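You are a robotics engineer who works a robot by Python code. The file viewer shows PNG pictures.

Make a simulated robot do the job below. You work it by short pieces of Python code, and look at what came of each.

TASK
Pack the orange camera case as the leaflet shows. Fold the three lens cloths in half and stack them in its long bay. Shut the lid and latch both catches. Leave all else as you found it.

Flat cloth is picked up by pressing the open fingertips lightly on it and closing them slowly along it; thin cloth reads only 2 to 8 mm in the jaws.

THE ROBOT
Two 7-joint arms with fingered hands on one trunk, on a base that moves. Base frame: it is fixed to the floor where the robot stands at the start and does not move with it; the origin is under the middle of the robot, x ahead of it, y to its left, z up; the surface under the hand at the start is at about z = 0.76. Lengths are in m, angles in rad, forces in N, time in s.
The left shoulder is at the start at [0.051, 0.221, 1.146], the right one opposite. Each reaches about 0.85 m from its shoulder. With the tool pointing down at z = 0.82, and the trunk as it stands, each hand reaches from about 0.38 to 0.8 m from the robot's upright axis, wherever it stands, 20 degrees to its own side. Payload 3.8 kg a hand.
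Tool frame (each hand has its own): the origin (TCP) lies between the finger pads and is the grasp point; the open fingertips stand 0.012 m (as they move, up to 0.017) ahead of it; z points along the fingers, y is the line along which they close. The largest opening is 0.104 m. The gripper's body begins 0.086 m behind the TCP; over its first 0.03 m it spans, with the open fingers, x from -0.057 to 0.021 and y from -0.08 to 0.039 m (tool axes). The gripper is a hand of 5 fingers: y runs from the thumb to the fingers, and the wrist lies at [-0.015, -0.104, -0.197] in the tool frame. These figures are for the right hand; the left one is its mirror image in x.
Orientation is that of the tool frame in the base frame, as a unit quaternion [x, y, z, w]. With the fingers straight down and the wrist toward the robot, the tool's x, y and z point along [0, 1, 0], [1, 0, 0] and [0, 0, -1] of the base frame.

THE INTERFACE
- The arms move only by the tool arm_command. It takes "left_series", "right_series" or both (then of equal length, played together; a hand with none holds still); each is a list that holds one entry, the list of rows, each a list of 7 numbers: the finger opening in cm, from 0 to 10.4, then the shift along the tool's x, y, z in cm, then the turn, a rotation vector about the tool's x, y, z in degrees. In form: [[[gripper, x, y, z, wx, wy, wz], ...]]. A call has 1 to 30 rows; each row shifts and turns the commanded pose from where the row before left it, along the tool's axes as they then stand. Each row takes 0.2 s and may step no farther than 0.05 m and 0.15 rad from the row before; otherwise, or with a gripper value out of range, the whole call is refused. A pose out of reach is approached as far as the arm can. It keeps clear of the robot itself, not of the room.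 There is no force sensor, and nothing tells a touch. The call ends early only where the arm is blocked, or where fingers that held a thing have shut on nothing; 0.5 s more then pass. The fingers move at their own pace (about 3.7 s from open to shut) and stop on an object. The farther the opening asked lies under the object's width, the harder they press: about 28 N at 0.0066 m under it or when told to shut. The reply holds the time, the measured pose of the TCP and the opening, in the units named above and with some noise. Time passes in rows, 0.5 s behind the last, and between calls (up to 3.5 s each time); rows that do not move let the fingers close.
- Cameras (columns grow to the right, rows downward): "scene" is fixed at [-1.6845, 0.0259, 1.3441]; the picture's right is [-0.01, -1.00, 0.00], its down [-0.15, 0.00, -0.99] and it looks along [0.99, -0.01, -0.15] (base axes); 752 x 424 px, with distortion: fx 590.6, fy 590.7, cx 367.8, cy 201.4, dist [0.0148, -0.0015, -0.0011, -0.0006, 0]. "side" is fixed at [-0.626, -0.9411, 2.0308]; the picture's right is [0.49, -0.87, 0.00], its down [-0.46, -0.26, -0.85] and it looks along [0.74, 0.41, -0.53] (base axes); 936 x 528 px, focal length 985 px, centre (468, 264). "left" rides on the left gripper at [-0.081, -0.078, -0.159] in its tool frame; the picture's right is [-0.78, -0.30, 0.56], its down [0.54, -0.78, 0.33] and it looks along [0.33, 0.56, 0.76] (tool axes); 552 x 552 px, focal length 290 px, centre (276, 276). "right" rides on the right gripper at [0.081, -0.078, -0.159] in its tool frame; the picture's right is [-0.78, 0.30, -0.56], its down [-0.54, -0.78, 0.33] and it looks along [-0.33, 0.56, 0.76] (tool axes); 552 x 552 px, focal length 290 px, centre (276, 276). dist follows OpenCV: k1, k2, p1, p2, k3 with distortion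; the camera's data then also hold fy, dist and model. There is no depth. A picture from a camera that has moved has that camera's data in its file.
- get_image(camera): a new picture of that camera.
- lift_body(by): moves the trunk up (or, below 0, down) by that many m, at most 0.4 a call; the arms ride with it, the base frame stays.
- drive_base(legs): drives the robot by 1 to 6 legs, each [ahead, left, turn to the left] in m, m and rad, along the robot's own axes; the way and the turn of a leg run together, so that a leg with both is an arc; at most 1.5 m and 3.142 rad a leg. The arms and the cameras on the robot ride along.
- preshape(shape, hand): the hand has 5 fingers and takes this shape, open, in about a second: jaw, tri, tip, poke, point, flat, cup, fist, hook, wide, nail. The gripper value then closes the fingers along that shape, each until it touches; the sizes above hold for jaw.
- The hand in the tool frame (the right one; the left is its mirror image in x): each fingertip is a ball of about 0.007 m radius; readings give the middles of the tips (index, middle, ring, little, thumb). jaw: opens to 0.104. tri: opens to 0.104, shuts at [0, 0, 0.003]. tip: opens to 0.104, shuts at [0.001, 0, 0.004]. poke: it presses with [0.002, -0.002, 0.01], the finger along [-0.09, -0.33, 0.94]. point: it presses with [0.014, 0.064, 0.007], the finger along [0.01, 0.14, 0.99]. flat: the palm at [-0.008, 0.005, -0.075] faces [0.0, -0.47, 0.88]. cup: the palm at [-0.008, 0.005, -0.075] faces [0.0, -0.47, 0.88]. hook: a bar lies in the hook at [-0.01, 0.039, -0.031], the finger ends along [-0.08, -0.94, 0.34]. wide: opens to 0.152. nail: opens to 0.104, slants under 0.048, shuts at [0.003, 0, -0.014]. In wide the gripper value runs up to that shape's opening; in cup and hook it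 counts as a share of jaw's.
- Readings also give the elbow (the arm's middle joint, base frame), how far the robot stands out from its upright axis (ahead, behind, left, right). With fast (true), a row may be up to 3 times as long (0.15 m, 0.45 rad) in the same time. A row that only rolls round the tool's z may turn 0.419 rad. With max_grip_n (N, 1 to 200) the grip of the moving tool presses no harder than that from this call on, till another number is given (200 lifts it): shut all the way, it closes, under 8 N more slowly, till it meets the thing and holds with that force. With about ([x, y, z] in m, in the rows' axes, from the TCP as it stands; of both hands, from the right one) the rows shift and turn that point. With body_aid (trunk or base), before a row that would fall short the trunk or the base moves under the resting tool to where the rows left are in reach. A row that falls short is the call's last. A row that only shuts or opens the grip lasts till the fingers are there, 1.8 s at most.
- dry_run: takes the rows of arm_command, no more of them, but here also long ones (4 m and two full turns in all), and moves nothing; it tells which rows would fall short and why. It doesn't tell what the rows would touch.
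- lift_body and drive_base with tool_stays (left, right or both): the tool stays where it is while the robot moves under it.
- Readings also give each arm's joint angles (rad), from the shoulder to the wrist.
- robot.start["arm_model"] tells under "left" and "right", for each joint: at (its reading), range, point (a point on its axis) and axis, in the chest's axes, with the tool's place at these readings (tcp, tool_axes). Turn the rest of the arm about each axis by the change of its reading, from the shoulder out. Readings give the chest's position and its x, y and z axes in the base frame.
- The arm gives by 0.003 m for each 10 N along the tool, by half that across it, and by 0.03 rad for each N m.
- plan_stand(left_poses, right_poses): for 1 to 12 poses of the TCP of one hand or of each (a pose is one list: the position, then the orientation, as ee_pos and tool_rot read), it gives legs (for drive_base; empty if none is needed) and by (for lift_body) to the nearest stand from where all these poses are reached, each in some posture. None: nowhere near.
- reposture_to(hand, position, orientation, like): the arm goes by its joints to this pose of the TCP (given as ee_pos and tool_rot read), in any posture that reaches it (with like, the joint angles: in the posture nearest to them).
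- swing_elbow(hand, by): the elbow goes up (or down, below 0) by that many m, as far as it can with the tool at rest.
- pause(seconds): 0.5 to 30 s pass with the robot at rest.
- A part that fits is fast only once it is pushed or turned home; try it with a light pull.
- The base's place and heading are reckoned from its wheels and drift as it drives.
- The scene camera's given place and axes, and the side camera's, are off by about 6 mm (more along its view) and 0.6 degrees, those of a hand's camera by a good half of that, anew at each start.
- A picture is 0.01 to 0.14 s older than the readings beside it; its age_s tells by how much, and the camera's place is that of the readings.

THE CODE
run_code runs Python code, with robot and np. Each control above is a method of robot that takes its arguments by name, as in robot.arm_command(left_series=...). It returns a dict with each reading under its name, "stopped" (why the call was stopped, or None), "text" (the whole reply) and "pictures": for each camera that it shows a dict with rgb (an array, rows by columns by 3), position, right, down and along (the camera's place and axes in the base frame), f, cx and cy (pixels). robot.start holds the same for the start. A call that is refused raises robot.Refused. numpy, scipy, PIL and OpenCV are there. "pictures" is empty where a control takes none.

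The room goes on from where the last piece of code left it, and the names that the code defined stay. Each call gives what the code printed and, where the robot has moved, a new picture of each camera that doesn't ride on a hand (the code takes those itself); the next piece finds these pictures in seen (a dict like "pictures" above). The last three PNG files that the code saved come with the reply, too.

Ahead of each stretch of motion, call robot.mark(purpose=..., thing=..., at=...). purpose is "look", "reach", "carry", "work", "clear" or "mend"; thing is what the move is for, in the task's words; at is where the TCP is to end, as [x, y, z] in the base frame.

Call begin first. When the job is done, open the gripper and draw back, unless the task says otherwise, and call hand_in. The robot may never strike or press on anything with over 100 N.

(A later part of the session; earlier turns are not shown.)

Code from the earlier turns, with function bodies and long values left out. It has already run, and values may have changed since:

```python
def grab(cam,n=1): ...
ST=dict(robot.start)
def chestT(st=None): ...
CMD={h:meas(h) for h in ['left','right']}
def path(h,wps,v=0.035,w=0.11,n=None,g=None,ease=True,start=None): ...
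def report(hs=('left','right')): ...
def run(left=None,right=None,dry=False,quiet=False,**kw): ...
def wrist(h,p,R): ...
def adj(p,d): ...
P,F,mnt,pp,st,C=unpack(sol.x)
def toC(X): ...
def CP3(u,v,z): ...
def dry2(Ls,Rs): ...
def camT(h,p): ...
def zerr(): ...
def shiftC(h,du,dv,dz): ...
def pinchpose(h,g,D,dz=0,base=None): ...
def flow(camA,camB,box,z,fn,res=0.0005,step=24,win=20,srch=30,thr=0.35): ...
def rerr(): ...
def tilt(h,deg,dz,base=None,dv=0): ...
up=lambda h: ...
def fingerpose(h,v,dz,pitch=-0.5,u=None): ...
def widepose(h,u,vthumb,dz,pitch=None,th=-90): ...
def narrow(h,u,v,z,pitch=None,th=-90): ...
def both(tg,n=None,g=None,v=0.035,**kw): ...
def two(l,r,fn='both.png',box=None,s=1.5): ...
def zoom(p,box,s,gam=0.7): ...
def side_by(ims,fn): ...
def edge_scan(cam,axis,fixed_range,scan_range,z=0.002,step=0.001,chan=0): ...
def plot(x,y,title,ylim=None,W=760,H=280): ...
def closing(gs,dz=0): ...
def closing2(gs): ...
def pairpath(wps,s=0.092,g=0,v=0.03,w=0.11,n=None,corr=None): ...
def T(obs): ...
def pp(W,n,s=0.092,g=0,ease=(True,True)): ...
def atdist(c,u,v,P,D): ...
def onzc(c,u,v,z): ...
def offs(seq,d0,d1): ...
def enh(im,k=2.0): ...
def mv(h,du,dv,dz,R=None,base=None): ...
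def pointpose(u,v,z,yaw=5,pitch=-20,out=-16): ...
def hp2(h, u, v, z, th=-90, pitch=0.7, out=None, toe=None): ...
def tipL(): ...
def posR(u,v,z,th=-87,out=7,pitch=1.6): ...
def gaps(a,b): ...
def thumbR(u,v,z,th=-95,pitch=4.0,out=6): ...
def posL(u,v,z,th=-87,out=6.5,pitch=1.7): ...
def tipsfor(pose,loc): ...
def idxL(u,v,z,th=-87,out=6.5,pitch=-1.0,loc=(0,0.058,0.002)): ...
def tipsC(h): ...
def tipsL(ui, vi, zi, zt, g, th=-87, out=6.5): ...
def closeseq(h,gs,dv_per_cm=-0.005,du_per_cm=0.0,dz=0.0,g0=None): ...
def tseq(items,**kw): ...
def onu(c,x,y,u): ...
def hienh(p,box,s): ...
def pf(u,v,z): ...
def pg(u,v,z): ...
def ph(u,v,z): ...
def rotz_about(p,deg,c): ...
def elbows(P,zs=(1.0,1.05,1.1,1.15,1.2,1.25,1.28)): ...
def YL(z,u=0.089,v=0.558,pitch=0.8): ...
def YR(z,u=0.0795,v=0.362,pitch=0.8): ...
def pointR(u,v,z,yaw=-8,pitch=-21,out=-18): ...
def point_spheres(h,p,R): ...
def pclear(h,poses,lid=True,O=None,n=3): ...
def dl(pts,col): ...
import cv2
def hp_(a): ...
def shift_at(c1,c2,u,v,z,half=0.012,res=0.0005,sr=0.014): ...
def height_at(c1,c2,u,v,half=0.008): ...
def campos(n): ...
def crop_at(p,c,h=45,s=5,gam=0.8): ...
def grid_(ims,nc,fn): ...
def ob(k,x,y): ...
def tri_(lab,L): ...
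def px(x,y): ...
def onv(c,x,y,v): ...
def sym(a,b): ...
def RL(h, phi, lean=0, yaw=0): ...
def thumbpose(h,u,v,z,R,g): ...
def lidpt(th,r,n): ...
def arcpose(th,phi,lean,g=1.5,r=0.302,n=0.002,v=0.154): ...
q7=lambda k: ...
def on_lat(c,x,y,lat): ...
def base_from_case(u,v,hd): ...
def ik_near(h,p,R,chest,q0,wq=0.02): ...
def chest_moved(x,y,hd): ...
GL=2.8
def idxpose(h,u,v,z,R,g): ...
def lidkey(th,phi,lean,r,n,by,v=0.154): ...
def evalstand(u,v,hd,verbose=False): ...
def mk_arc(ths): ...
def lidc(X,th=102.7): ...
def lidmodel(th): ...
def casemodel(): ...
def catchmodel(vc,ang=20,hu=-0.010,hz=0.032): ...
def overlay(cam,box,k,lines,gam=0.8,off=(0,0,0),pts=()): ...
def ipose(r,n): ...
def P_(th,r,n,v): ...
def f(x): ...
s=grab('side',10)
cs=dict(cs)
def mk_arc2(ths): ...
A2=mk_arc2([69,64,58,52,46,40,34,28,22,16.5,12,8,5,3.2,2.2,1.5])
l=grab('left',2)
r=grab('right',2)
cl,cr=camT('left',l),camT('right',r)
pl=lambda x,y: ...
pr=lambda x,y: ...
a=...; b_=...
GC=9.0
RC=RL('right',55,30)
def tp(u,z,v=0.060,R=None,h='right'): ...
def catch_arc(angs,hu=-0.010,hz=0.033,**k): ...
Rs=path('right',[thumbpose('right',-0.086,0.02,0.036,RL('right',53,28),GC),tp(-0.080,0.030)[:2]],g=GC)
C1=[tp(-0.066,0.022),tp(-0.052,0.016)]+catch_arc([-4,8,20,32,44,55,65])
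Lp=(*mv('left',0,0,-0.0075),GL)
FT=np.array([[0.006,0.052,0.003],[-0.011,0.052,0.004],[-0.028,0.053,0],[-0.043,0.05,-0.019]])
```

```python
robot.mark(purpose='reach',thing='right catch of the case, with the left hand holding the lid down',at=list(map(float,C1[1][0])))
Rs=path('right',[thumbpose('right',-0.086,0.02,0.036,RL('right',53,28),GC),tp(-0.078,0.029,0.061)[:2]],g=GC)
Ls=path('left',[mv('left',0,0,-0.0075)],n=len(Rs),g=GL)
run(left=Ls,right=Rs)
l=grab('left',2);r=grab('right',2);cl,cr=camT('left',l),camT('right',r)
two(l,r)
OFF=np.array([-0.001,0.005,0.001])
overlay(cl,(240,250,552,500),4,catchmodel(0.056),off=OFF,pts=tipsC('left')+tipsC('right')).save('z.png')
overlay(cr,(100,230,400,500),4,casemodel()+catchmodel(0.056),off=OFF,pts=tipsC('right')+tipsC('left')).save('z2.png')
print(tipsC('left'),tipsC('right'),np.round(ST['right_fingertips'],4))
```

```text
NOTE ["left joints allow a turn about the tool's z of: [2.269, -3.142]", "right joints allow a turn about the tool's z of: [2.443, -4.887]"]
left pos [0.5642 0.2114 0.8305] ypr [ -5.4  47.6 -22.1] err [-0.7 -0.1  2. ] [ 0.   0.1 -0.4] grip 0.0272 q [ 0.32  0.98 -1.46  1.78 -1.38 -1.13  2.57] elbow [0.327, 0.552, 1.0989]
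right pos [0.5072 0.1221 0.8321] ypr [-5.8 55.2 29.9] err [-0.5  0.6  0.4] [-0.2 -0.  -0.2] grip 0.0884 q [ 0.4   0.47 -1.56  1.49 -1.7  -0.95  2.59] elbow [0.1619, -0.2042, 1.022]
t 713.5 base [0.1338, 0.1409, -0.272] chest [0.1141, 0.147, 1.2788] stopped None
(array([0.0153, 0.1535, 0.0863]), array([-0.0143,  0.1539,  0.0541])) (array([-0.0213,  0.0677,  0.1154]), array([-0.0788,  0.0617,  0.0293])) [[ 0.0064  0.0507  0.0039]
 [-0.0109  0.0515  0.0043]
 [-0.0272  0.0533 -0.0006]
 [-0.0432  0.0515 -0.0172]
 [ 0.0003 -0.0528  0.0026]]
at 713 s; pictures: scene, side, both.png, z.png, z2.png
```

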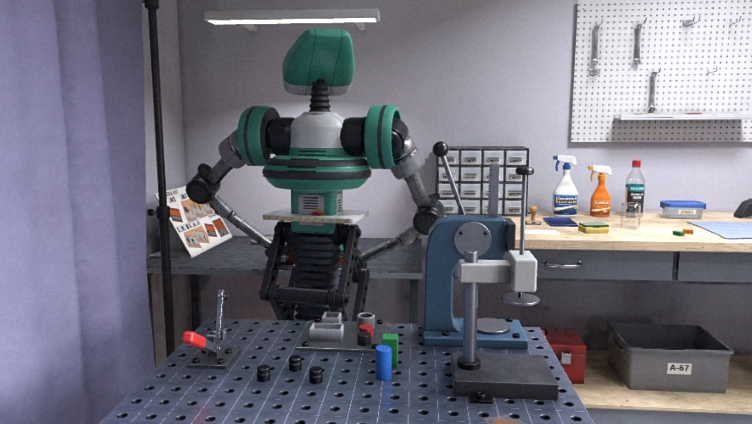

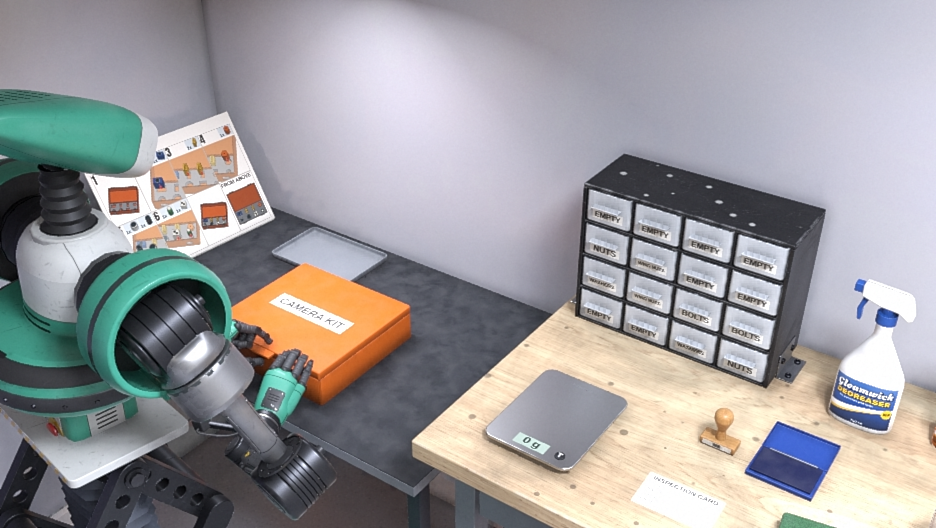

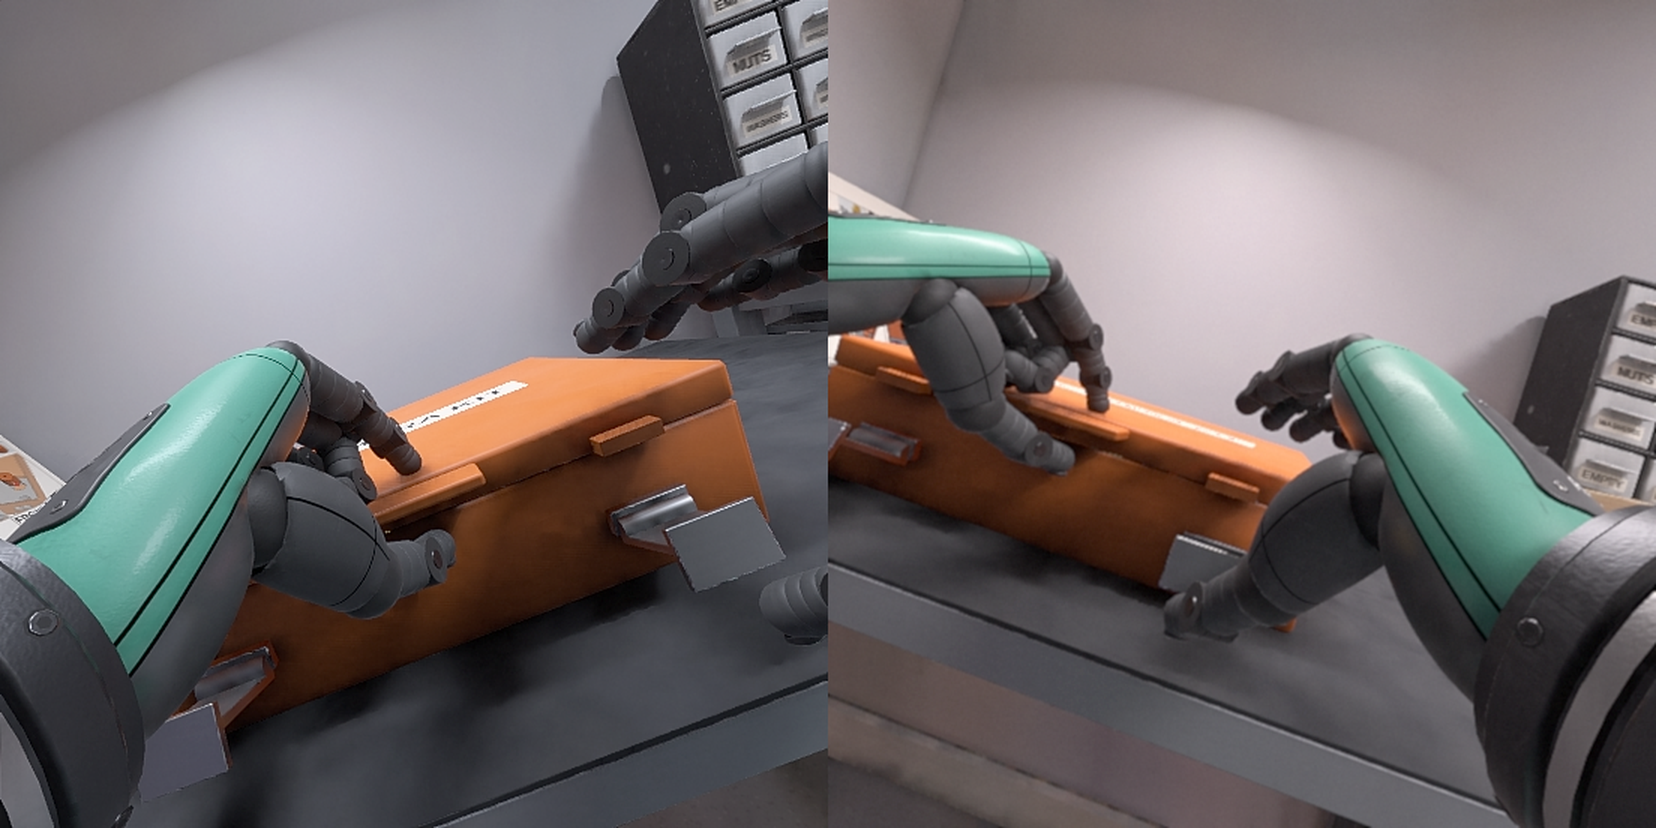

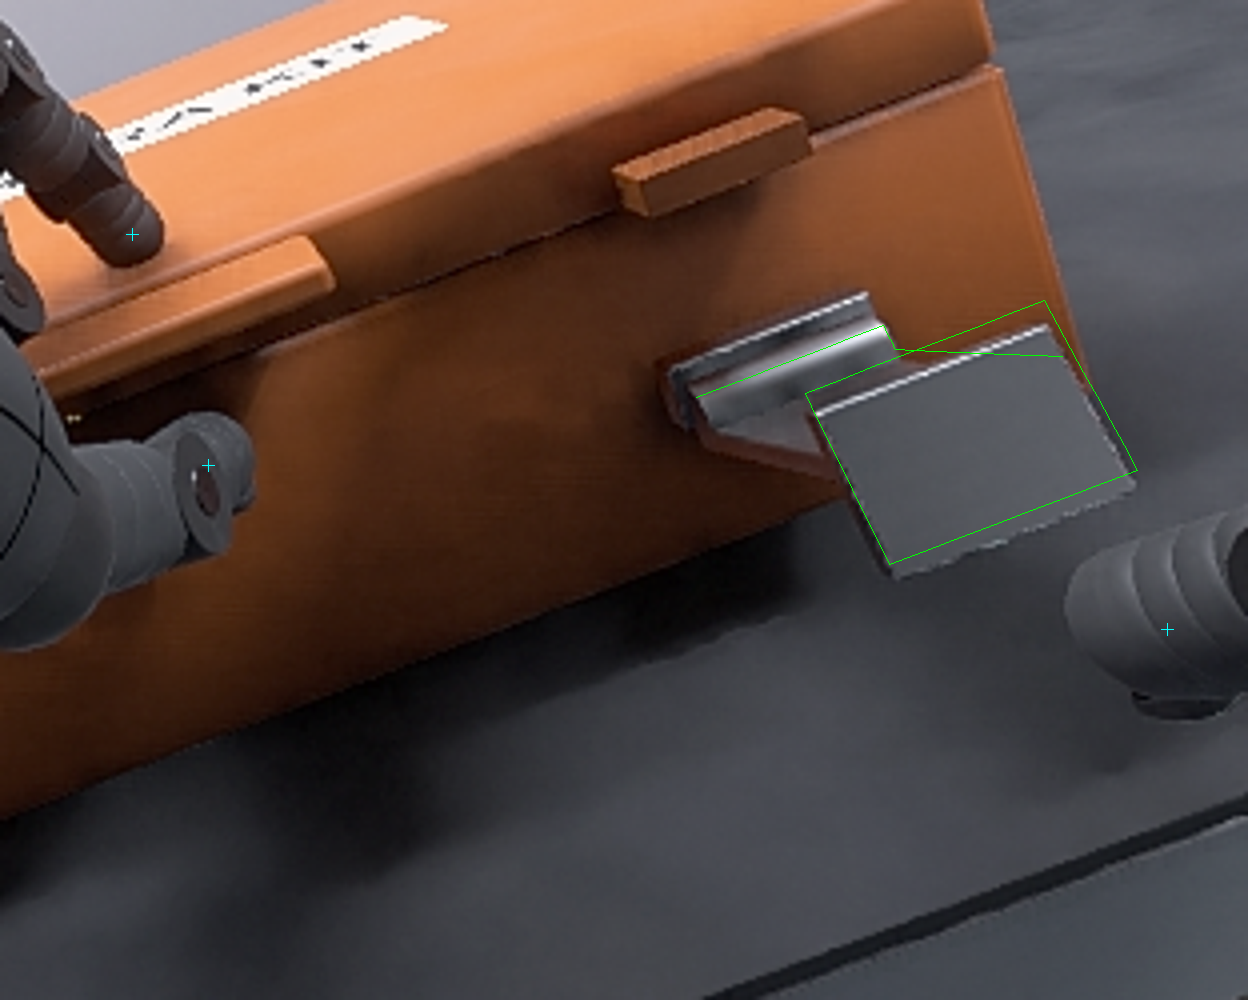

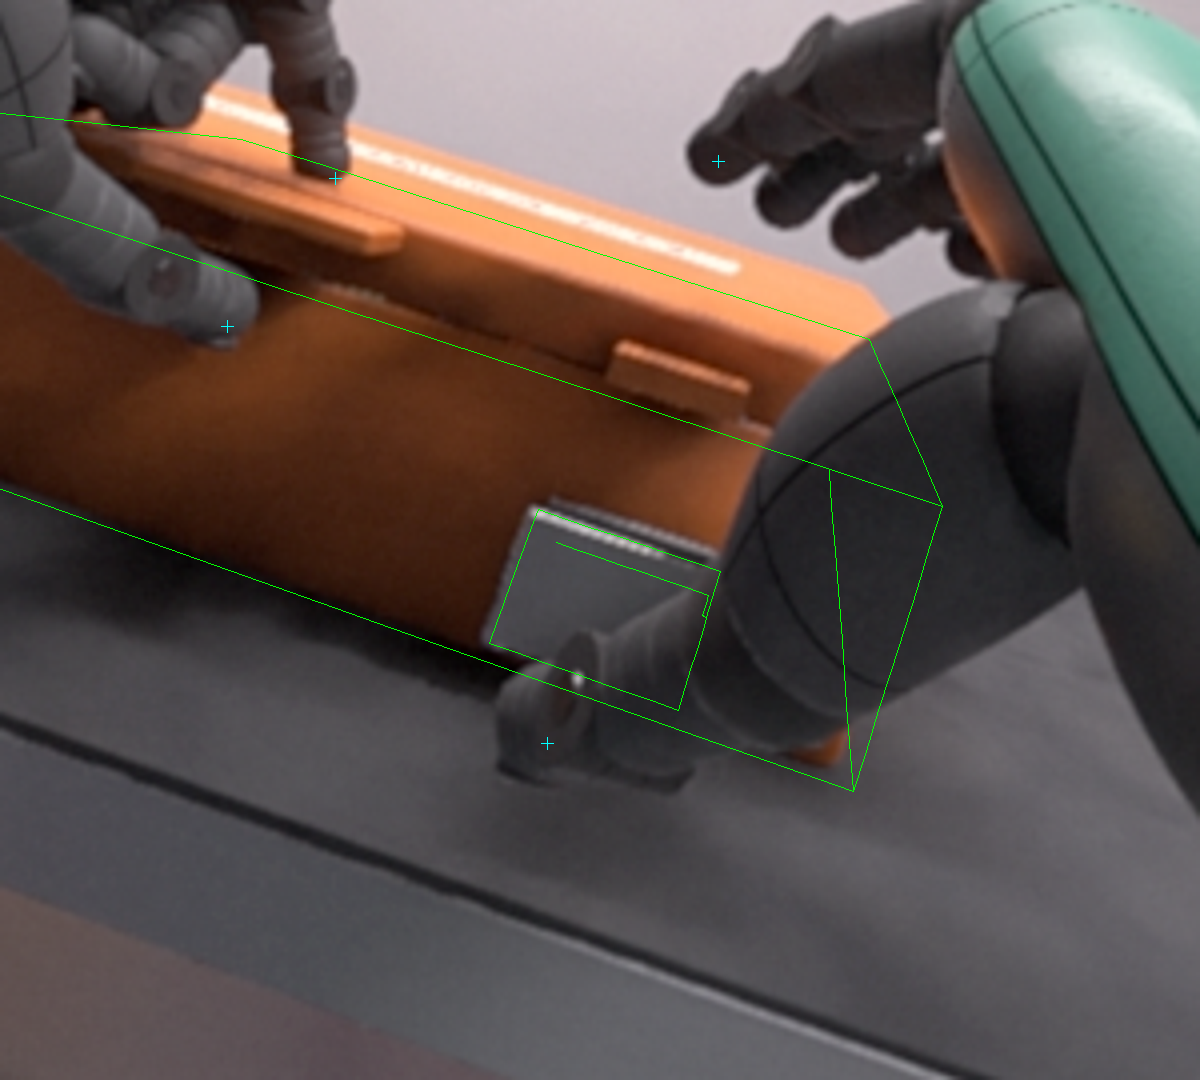

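```python
def catch_arc(angs,hu=-0.011,hz=0.033,**k): return [tp(hu-0.045*np.cos(np.radians(a))+0.002,hz+0.045*np.sin(np.radians(a))-0.0125,**k) for a in angs]
C1=[tp(-0.067,0.020,0.061),tp(-0.056,0.0165,0.061),tp(-0.0535,0.0165,0.061)]+catch_arc([2,13,25,37,46],v=0.061)
robot.mark(purpose='work',thing='right catch: swing it up and press it home',at=list(map(float,catch_arc([66],v=0.061)[0][0])))
run(right=C1);report(('left',))
l=grab('left',2);r=grab('right',2);cl,cr=camT('left',l),camT('right',r)
side_by([zoom(l,(340,220,552,420),4.5),zoom(r,(150,280,350,480),4.5)],'z.png')
print(tipsC('right'))
```

```text
NOTE ["right joints allow a turn about the tool's z of: [2.443, -2.967]"]
right pos [0.5454 0.1174 0.8558] ypr [-5.7 55.  29.9] err [ 0.2 -0.2  0.3] [ 0.   0.1 -0.1] grip 0.0894 q [ 0.47  0.46 -1.53  1.51 -1.63 -0.88  2.57] elbow [0.1801, -0.2079, 1.03]
t 715.5 base [0.1338, 0.1409, -0.272] chest [0.1143, 0.147, 1.2791] stopped None
left pos [0.5646 0.2111 0.8311] ypr [ -5.4  47.8 -22.1] err [-0.3 -0.4  2.6] [-0.1  0.1 -0.3] grip 0.0255 q [ 0.32  0.98 -1.46  1.78 -1.38 -1.13  2.57] elbow [0.3269, 0.552, 1.1001]
t 715.5 base [0.1338, 0.1409, -0.272] chest [0.1143, 0.147, 1.2791] stopped None
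(array([0.0173, 0.067 , 0.139 ]), array([-0.0395,  0.0612,  0.0536]))
at 716 s; pictures: scene, side, z.png
```

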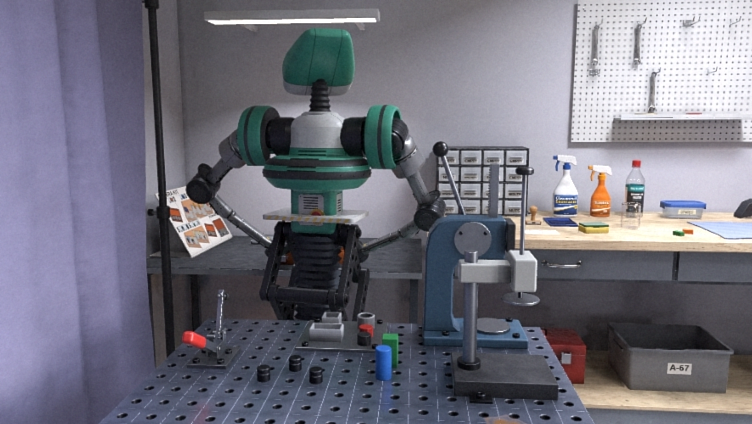

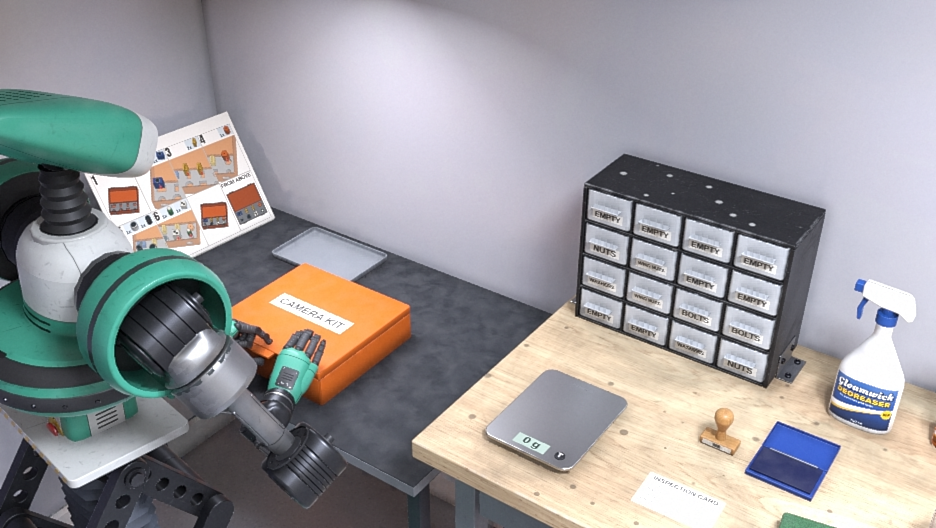

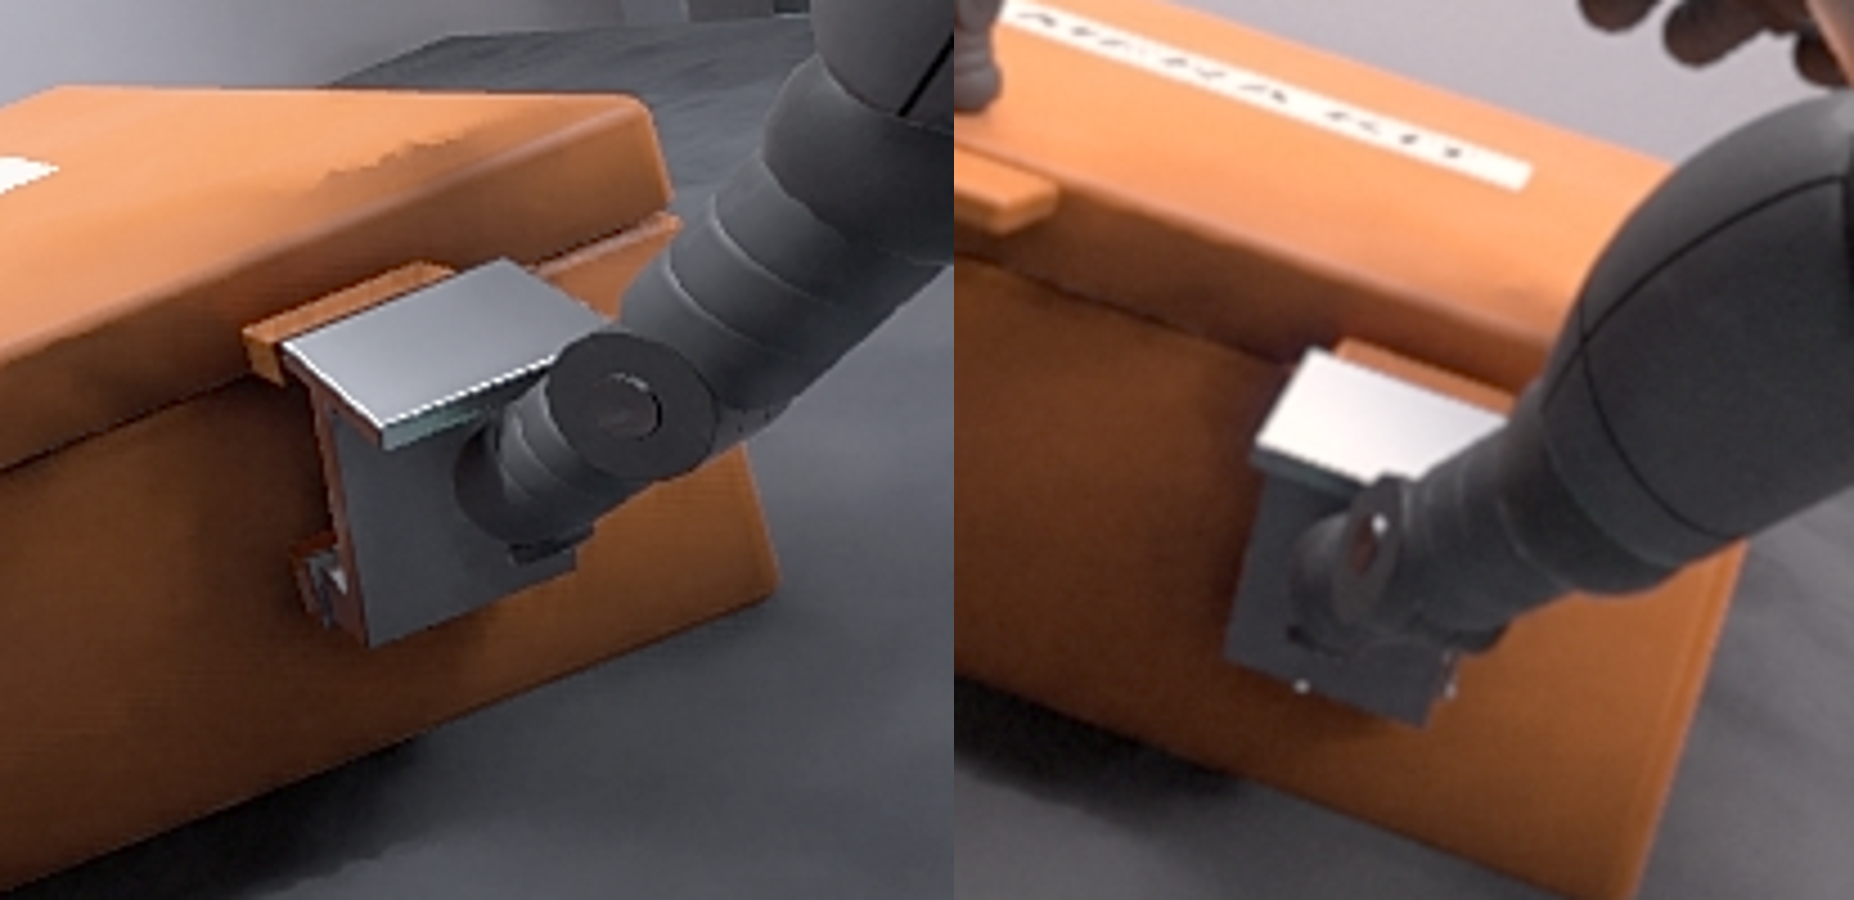

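```python
pl=lambda x,y:(cl,340+x/4.5-0.5,220+y/4.5-0.5);pr=lambda x,y:(cr,150+(x-954)/4.5-0.5,280+y/4.5-0.5)
Q={}
for lab,a,b_ in [('hook',(281,344),(1310,349)),('tab',(383,422),(1254,441)),('plate foot',(368,647),(1224,655)),('lug back',(244,328),(1350,338))]:
    X,e=T([pl(*a),pr(*b_)]);Q[lab]=toC(X);print(lab,toC(X).round(4),e)
d=Q['hook']-Q['tab'];print('open by',np.degrees(np.arctan2(d[2],d[0])))
```

```text
hook [-0.024   0.0779  0.0763] [1.0, 1.0]
tab [-0.0454  0.0776  0.0709] [0.6, 0.6]
plate foot [-0.0177  0.0778  0.0283] [0.8, 0.8]
lug back [-0.0056  0.0755  0.0737] [1.1, 1.1]
open by 13.987864660720156
at 716 s; pictures: none, as the robot has not moved
```

```python
run(right=[tp(-0.0365,0.056,0.061),tp(-0.0335,0.058,0.061),tp(-0.031,0.059,0.061)]);report(('left',))
l=grab('left',2);r=grab('right',2);cl,cr=camT('left',l),camT('right',r)
side_by([zoom(l,(340,220,552,420),4.5),zoom(r,(150,280,350,480),4.5)],'z.png')
print(tipsC('right'),np.round(ST['right_fingertips'][4],4))
```

```text
NOTE ["right joints allow a turn about the tool's z of: [2.443, -2.967]"]
right pos [0.5545 0.1162 0.8624] ypr [-5.8 55.  29.9] err [ 0.1 -0.5  0.7] [-0.  -0.  -0.1] grip 0.0904 q [ 0.48  0.46 -1.52  1.51 -1.61 -0.86  2.56] elbow [0.1842, -0.2088, 1.032]
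t 716.6 base [0.1338, 0.1409, -0.272] chest [0.1144, 0.147, 1.279] stopped None
left pos [0.5651 0.2113 0.8307] ypr [ -5.4  47.8 -22.1] err [ 0.2 -0.2  2.2] [-0.1  0.1 -0.3] grip 0.0292 q [ 0.32  0.98 -1.46  1.78 -1.38 -1.13  2.57] elbow [0.3269, 0.5521, 1.0991]
t 716.6 base [0.1338, 0.1409, -0.272] chest [0.1144, 0.147, 1.279] stopped None
(array([0.0265, 0.0667, 0.1456]), array([-0.0305,  0.0612,  0.0589])) [ 0.0002 -0.053   0.0038]
at 717 s; pictures: scene, side, z.png
```

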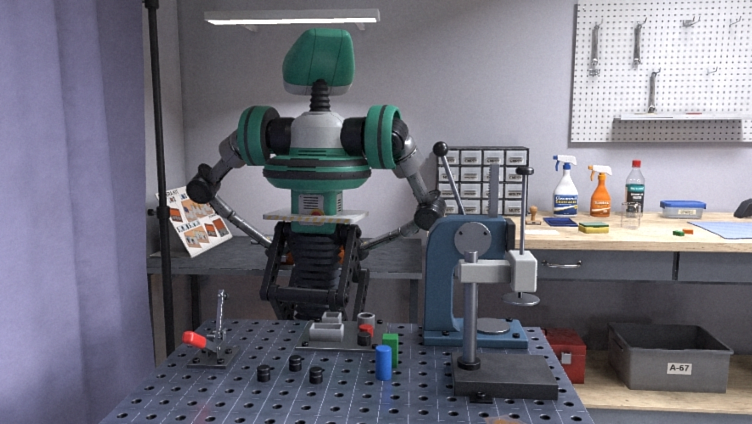

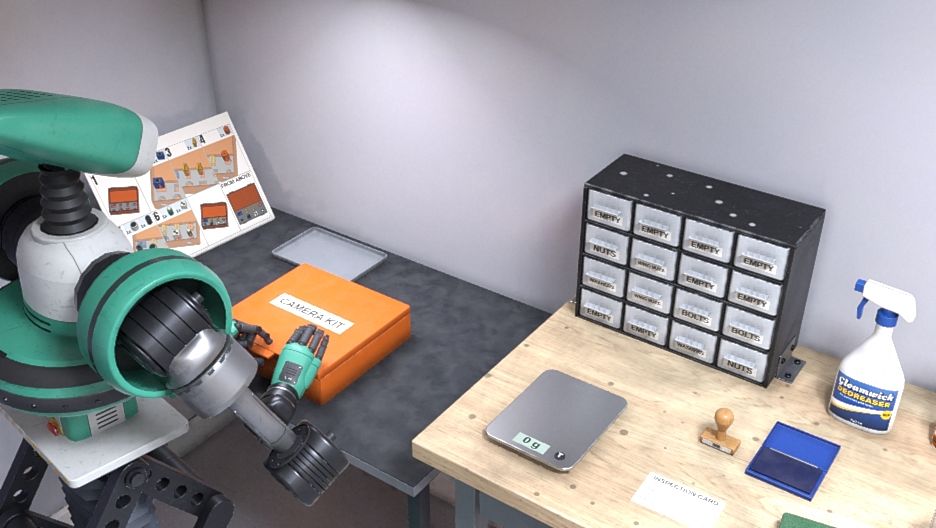

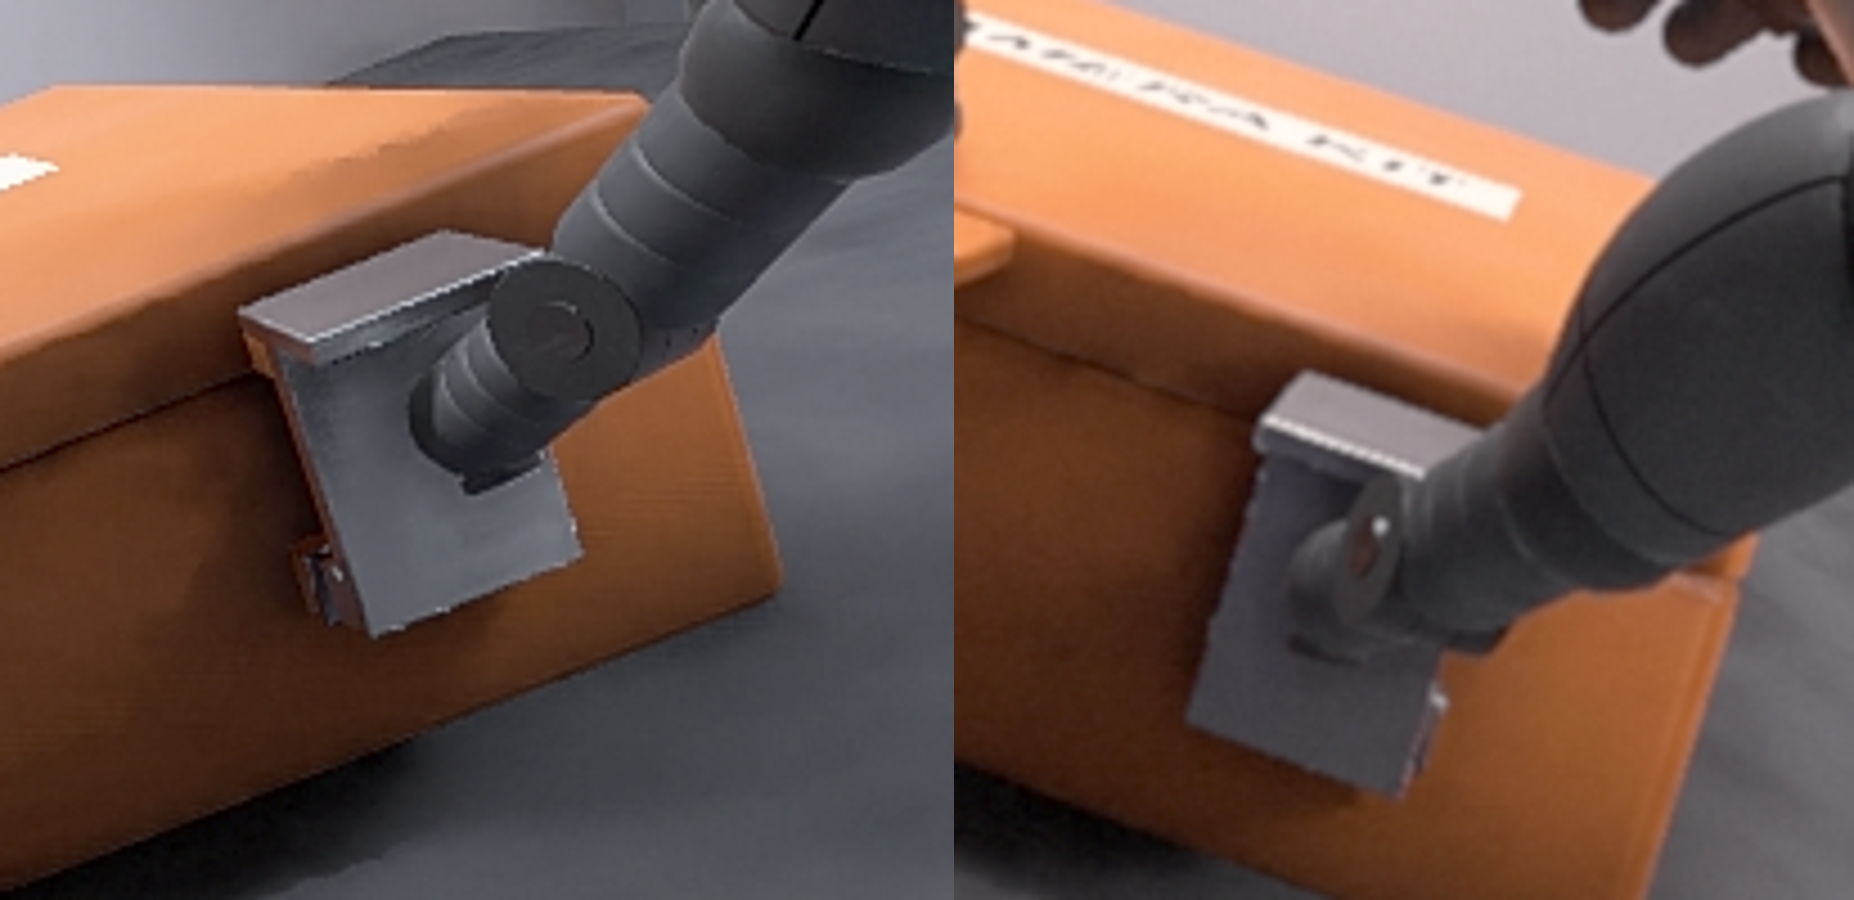

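```python
for lab,a,b_ in [('hook',(237,314),(1305,369)),('tab',(313,345),(1258,417)),('plate foot',(373,637),(1186,720))]:
    X,e=T([pl(*a),pr(*b_)]);Q[lab]=toC(X);print(lab,toC(X).round(4),e)
d=Q['hook']-Q['tab'];print('open by',np.degrees(np.arctan2(d[2],d[0])))
l=grab('left',4);zoom(l,(380,260,480,370),10,0.7).save('z.png');lC1=l
```

```text
hook [-0.011   0.078   0.0781] [1.6, 1.6]
tab [-0.0336  0.0782  0.0786] [1.4, 1.4]
plate foot [-0.0201  0.078   0.0313] [1.1, 1.1]
open by -1.1741799217341127
at 717 s; pictures: z.png
```

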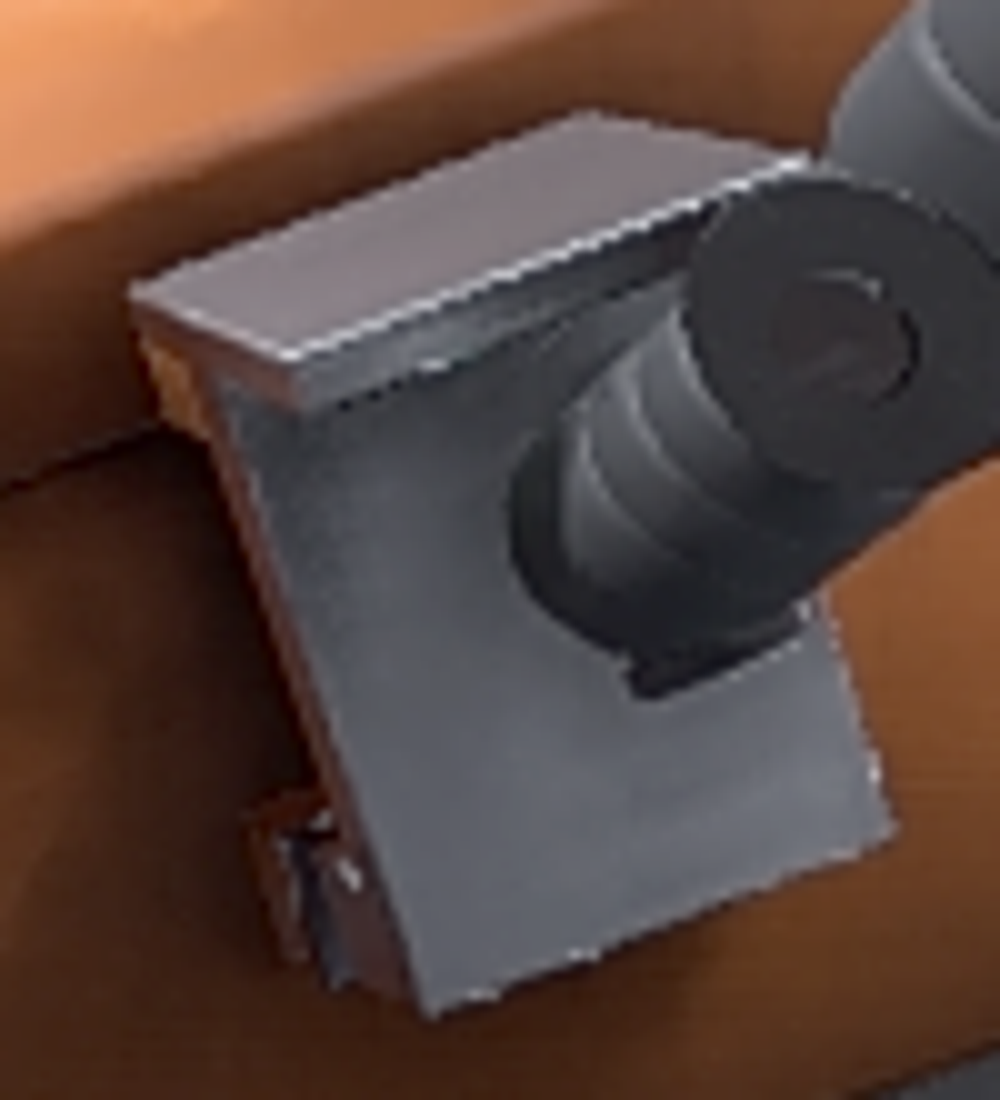

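```python
run(right=[tp(-0.0295,0.059,0.061),tp(-0.028,0.059,0.061)]);report(('left',))
l=grab('left',4)
a=zoom(lC1,(380,260,480,370),8,0.7);b_=zoom(l,(380,260,480,370),8,0.7)
side_by([a,b_],'z.png');print(tipsC('right'),np.round(ST['right_fingertips'][4],4))
def tshift(p0,p1,x,y,h=7,sr=6):
    g0=cv2.resize(p0['rgb'].astype(np.float32).mean(2),None,fx=5,fy=5,interpolation=cv2.INTER_CUBIC);g1=cv2.resize(p1['rgb'].astype(np.float32).mean(2),None,fx=5,fy=5,interpolation=cv2.INTER_CUBIC)
    A_=g0[(y-h)*5:(y+h)*5,(x-h)*5:(x+h)*5];B=g1[(y-h-sr)*5:(y+h+sr)*5,(x-h-sr)*5:(x+h+sr)*5]
    _,mx,_,loc=cv2.minMaxLoc(cv2.matchTemplate(B,A_,cv2.TM_CCOEFF_NORMED));return round(mx,2),loc[0]/5-sr,loc[1]/5-sr
print('hook',tshift(lC1,l,395,290),'tab',tshift(lC1,l,409,296),'hinge',tshift(lC1,l,410,348),'case corner',tshift(lC1,l,512,351),'thumb',tshift(lC1,l,452,292))
```

```text
NOTE ["right joints allow a turn about the tool's z of: [2.443, -2.967]"]
right pos [0.5576 0.1163 0.8623] ypr [-5.8 55.2 30. ] err [ 0.2 -0.   0.6] [-0.1  0.1 -0.1] grip 0.0904 q [ 0.49  0.46 -1.52  1.5  -1.61 -0.86  2.57] elbow [0.186, -0.208, 1.0321]
t 717.4 base [0.1338, 0.1409, -0.272] chest [0.114, 0.1471, 1.279] stopped None
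left pos [0.5645 0.2111 0.8313] ypr [ -5.4  47.9 -22.2] err [-0.4 -0.4  2.8] [-0.2 -0.  -0.3] grip 0.0245 q [ 0.32  0.98 -1.46  1.78 -1.38 -1.13  2.57] elbow [0.3269, 0.552, 1.0999]
t 717.4 base [0.1338, 0.1409, -0.272] chest [0.114, 0.1471, 1.279] stopped None
(array([0.0294, 0.0671, 0.1455]), array([-0.0273,  0.0616,  0.0587])) [ 0.0002 -0.053   0.0038]
hook (0.99, -0.40000000000000036, 0.7999999999999998) tab (0.96, -0.40000000000000036, 0.7999999999999998) hinge (0.84, -0.7999999999999998, 0.20000000000000018) case corner (0.98, -0.7999999999999998, 0.40000000000000036) thumb (0.94, -4.0, 2.1999999999999993)
at 717 s; pictures: scene, side, z.png
```

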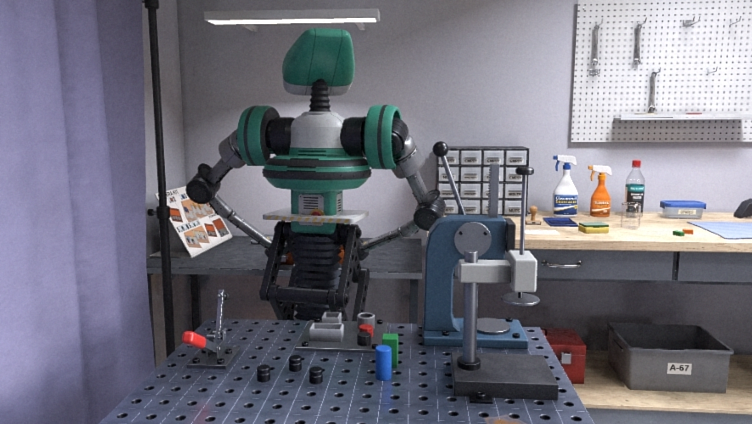

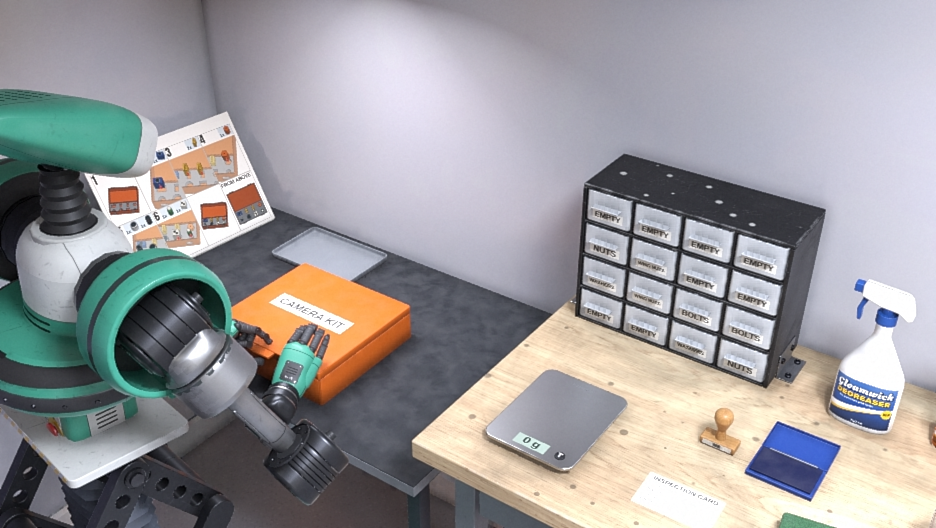

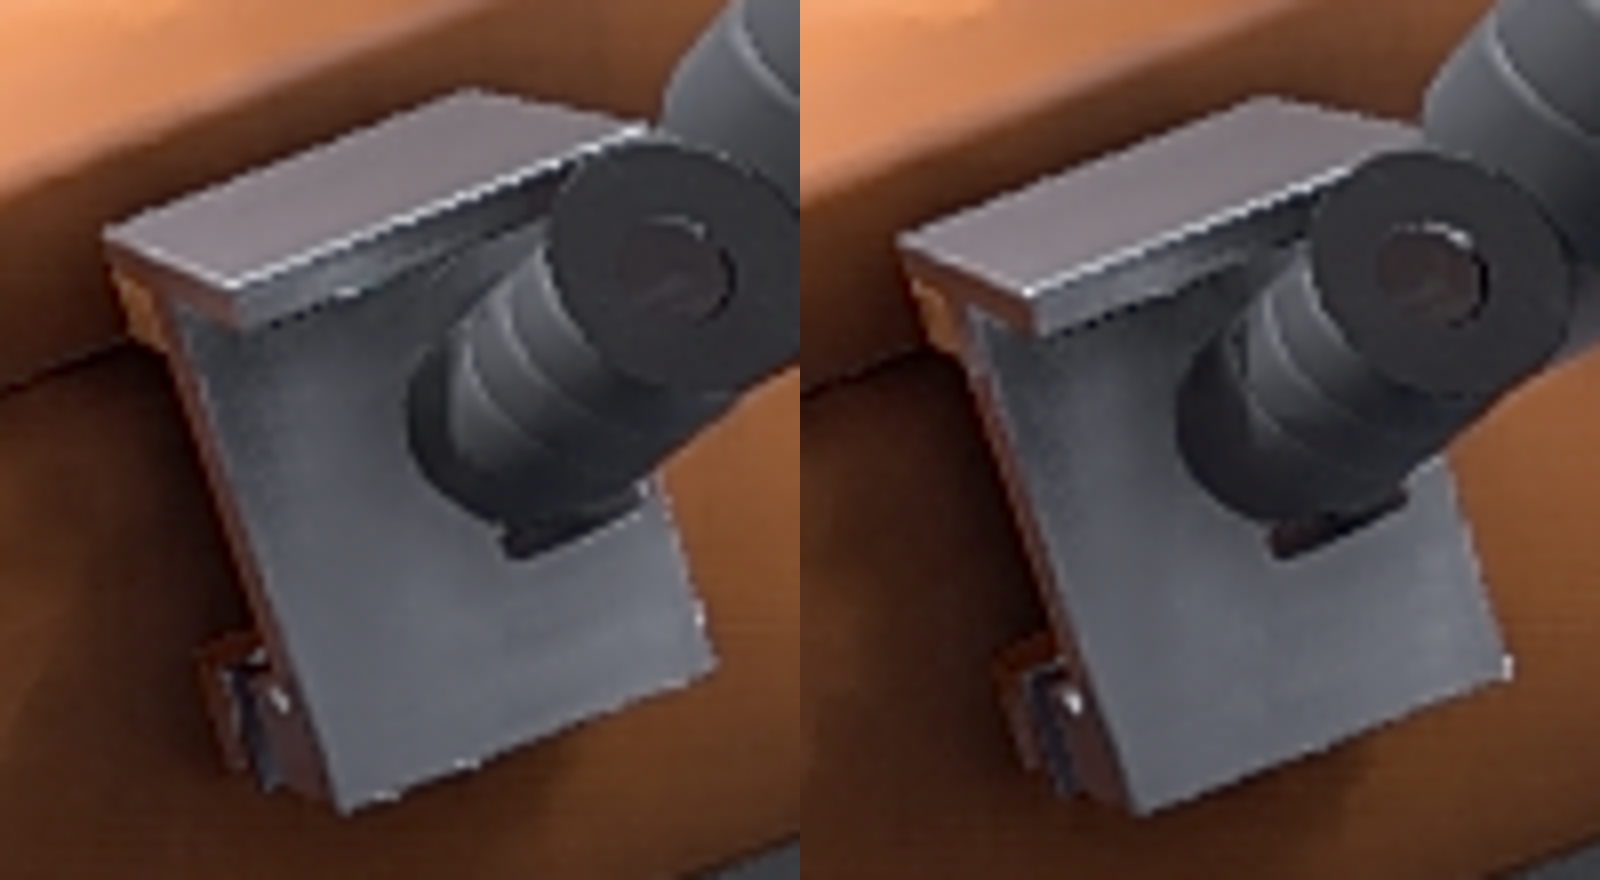

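```python
RLc=RL('left',55,12);VL=0.259
def tl(u,z,v=VL): return tp(u,z,v,R=RLc,h='left')
N=11
p0,R0=CMD['left'];pre=tl(-0.078,0.029)
Ls=path('left',[(p0+CP3(-0.022,0.002,0.003)-CP3(0,0,0),R0),(CP3(-0.054,0.195,0.078),RL('left',52,18)),pre[:2]],n=N)
Ls=[(p,R,min(GC,GL+0.62*(i+1))) for i,(p,R,g) in enumerate(Ls)]
print([toC(p+R@np.array([0,-g/200-0.0075,0.003])).round(3) for p,R,g in Ls])
print([toC(p+R@np.array([0,g/200+0.006,0.004])).round(3) for p,R,g in Ls[:4]])
Rs=path('right',[tp(-0.052,0.055,0.058)[:2],thumbpose('right',-0.085,0.01,0.07,RL('right',50,26),GC),thumbpose('right',-0.10,-0.06,0.11,RL('right',42,20),GC)],n=N,g=10.4)
Rs=[(p,R,GC if i<2 else 10.4) for i,(p,R,g) in enumerate(Rs)]
CL1=[tl(-0.067,0.020),tl(-0.056,0.0165),tl(-0.0535,0.0165)]+catch_arc([2,13,25,37,46],v=VL,R=RLc,h='left')+[tl(-0.0365,0.056),tl(-0.0335,0.058),tl(-0.030,0.059)]
print(dry2(Ls+CL1,Rs),gaps(Ls,Rs))
q=np.array(ST['left_joint angles'])
for p,R,g in (Ls+CL1)[::2]:
    q,e,P=ik_near('left',p,R,chestT(),q);print(round(e,4),round(float(np.linalg.norm(P[3][:2]-[0.18,0.64])),3),q.round(2))
```

```text
[array([-0.025,  0.154,  0.051]), array([-0.04 ,  0.156,  0.051]), array([-0.053,  0.162,  0.05 ]), array([-0.065,  0.174,  0.049]), array([-0.073,  0.187,  0.047]), array([-0.077,  0.2  ,  0.044]), array([-0.079,  0.213,  0.041]), array([-0.081,  0.227,  0.038]), array([-0.081,  0.242,  0.034]), array([-0.08 ,  0.254,  0.03 ]), array([-0.078,  0.259,  0.029])]
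[array([0.008, 0.153, 0.086]), array([-0.003,  0.155,  0.09 ]), array([-0.013,  0.162,  0.095]), array([-0.021,  0.173,  0.099])]
every row is in reach [0.034, 0.038, 0.046, 0.067, 0.092, 0.115, 0.138, 0.162, 0.188, 0.21, 0.22]
0.0 0.168 [ 0.31  0.98 -1.47  1.79 -1.39 -1.14  2.56]
0.0 0.158 [ 0.27  1.01 -1.48  1.83 -1.43 -1.21  2.54]
0.0 0.146 [ 0.22  1.05 -1.5   1.84 -1.48 -1.3   2.55]
0.0 0.14 [ 0.2   1.08 -1.51  1.83 -1.49 -1.36  2.56]
0.0 0.136 [ 0.19  1.11 -1.5   1.8  -1.49 -1.4   2.58]
0.0 0.135 [ 0.18  1.12 -1.5   1.77 -1.49 -1.41  2.6 ]
0.0 0.143 [ 0.22  1.08 -1.48  1.69 -1.48 -1.37  2.64]
0.0 0.143 [ 0.22  1.09 -1.48  1.71 -1.47 -1.37  2.63]
0.0 0.141 [ 0.23  1.14 -1.47  1.78 -1.46 -1.35  2.6 ]
0.0 0.142 [ 0.25  1.17 -1.46  1.83 -1.43 -1.33  2.59]
0.0 0.143 [ 0.26  1.18 -1.45  1.84 -1.42 -1.31  2.58]
at 717 s; pictures: scene, side
```

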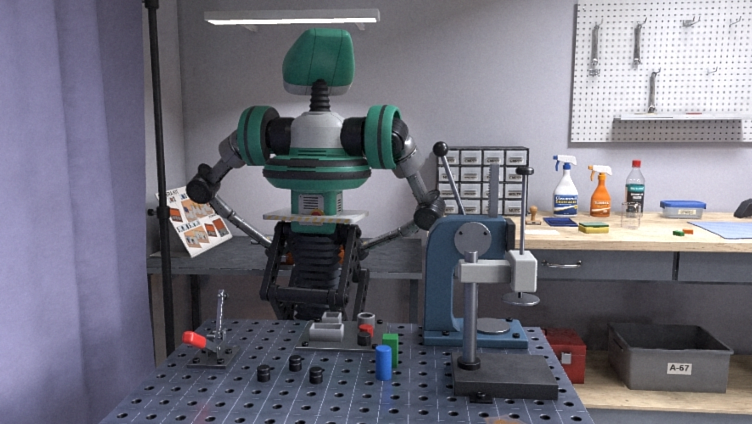

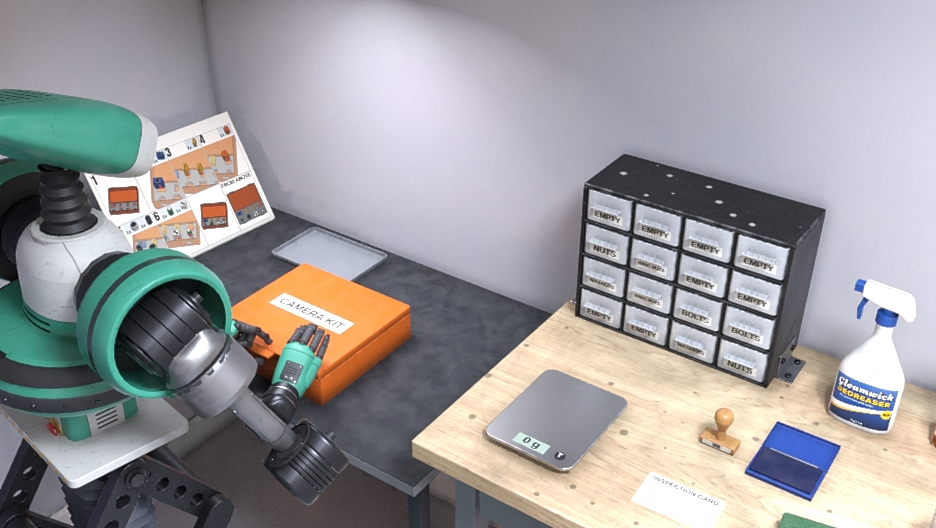

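```python
up=CP3(0,0,0.004)-CP3(0,0,0)
Ls=[(p+up*w,R,g) for (p,R,g),w in zip(Ls,[1,1,0.7,0.4]+[0]*7)]
Ls[0]=(CMD['left'][0]+CP3(-0.003,0,0.005)-CP3(0,0,0),Ls[0][1],Ls[0][2])
robot.mark(purpose='reach',thing='left catch of the case; the right hand draws back',at=list(map(float,CL1[2][0])))
run(left=Ls,right=Rs)
l=grab('left',2);r=grab('right',2);cl,cr=camT('left',l),camT('right',r)
two(l,r)
overlay(cl,(140,200,552,480),3.6,casemodel()+catchmodel(0.254),off=OFF,pts=tipsC('left')).save('z.png')
print(tipsC('left'),np.round(ST['left_fingertips'],4))
```

```text
NOTE ["left joints allow a turn about the tool's z of: [2.094, -3.316]", "right joints allow a turn about the tool's z of: [2.967, -2.094]"]
left pos [0.5282 0.3209 0.832 ] ypr [ -6.2  54.8 -11.9] err [0.3 0.5 0.2] [ 0.2 -0.2  0.1] grip 0.0904 q [ 0.16  1.13 -1.47  1.78 -1.5  -1.4   2.6 ] elbow [0.3009, 0.5848, 1.1269]
right pos [0.4825 0.0031 0.9059] ypr [-6.  41.9 20.1] err [0.  0.2 0.5] [0.  0.  0.1] grip 0.0966 q [ 0.39  0.95 -1.41  2.11 -1.13 -0.83  2.12] elbow [0.1049, -0.308, 1.0981]
t 719.9 base [0.1338, 0.1409, -0.272] chest [0.1146, 0.1471, 1.2791] stopped None
(array([-0.0168,  0.2594,  0.114 ]), array([-0.077 ,  0.2599,  0.0287])) [[ 0.0003  0.052   0.0038]
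 [ 0.0088 -0.0042 -0.047 ]
 [ 0.0252 -0.0067 -0.0563]
 [ 0.0362 -0.008  -0.0614]
 [ 0.0005 -0.0524  0.0038]]
at 722 s; pictures: scene, side, both.png, z.png
```

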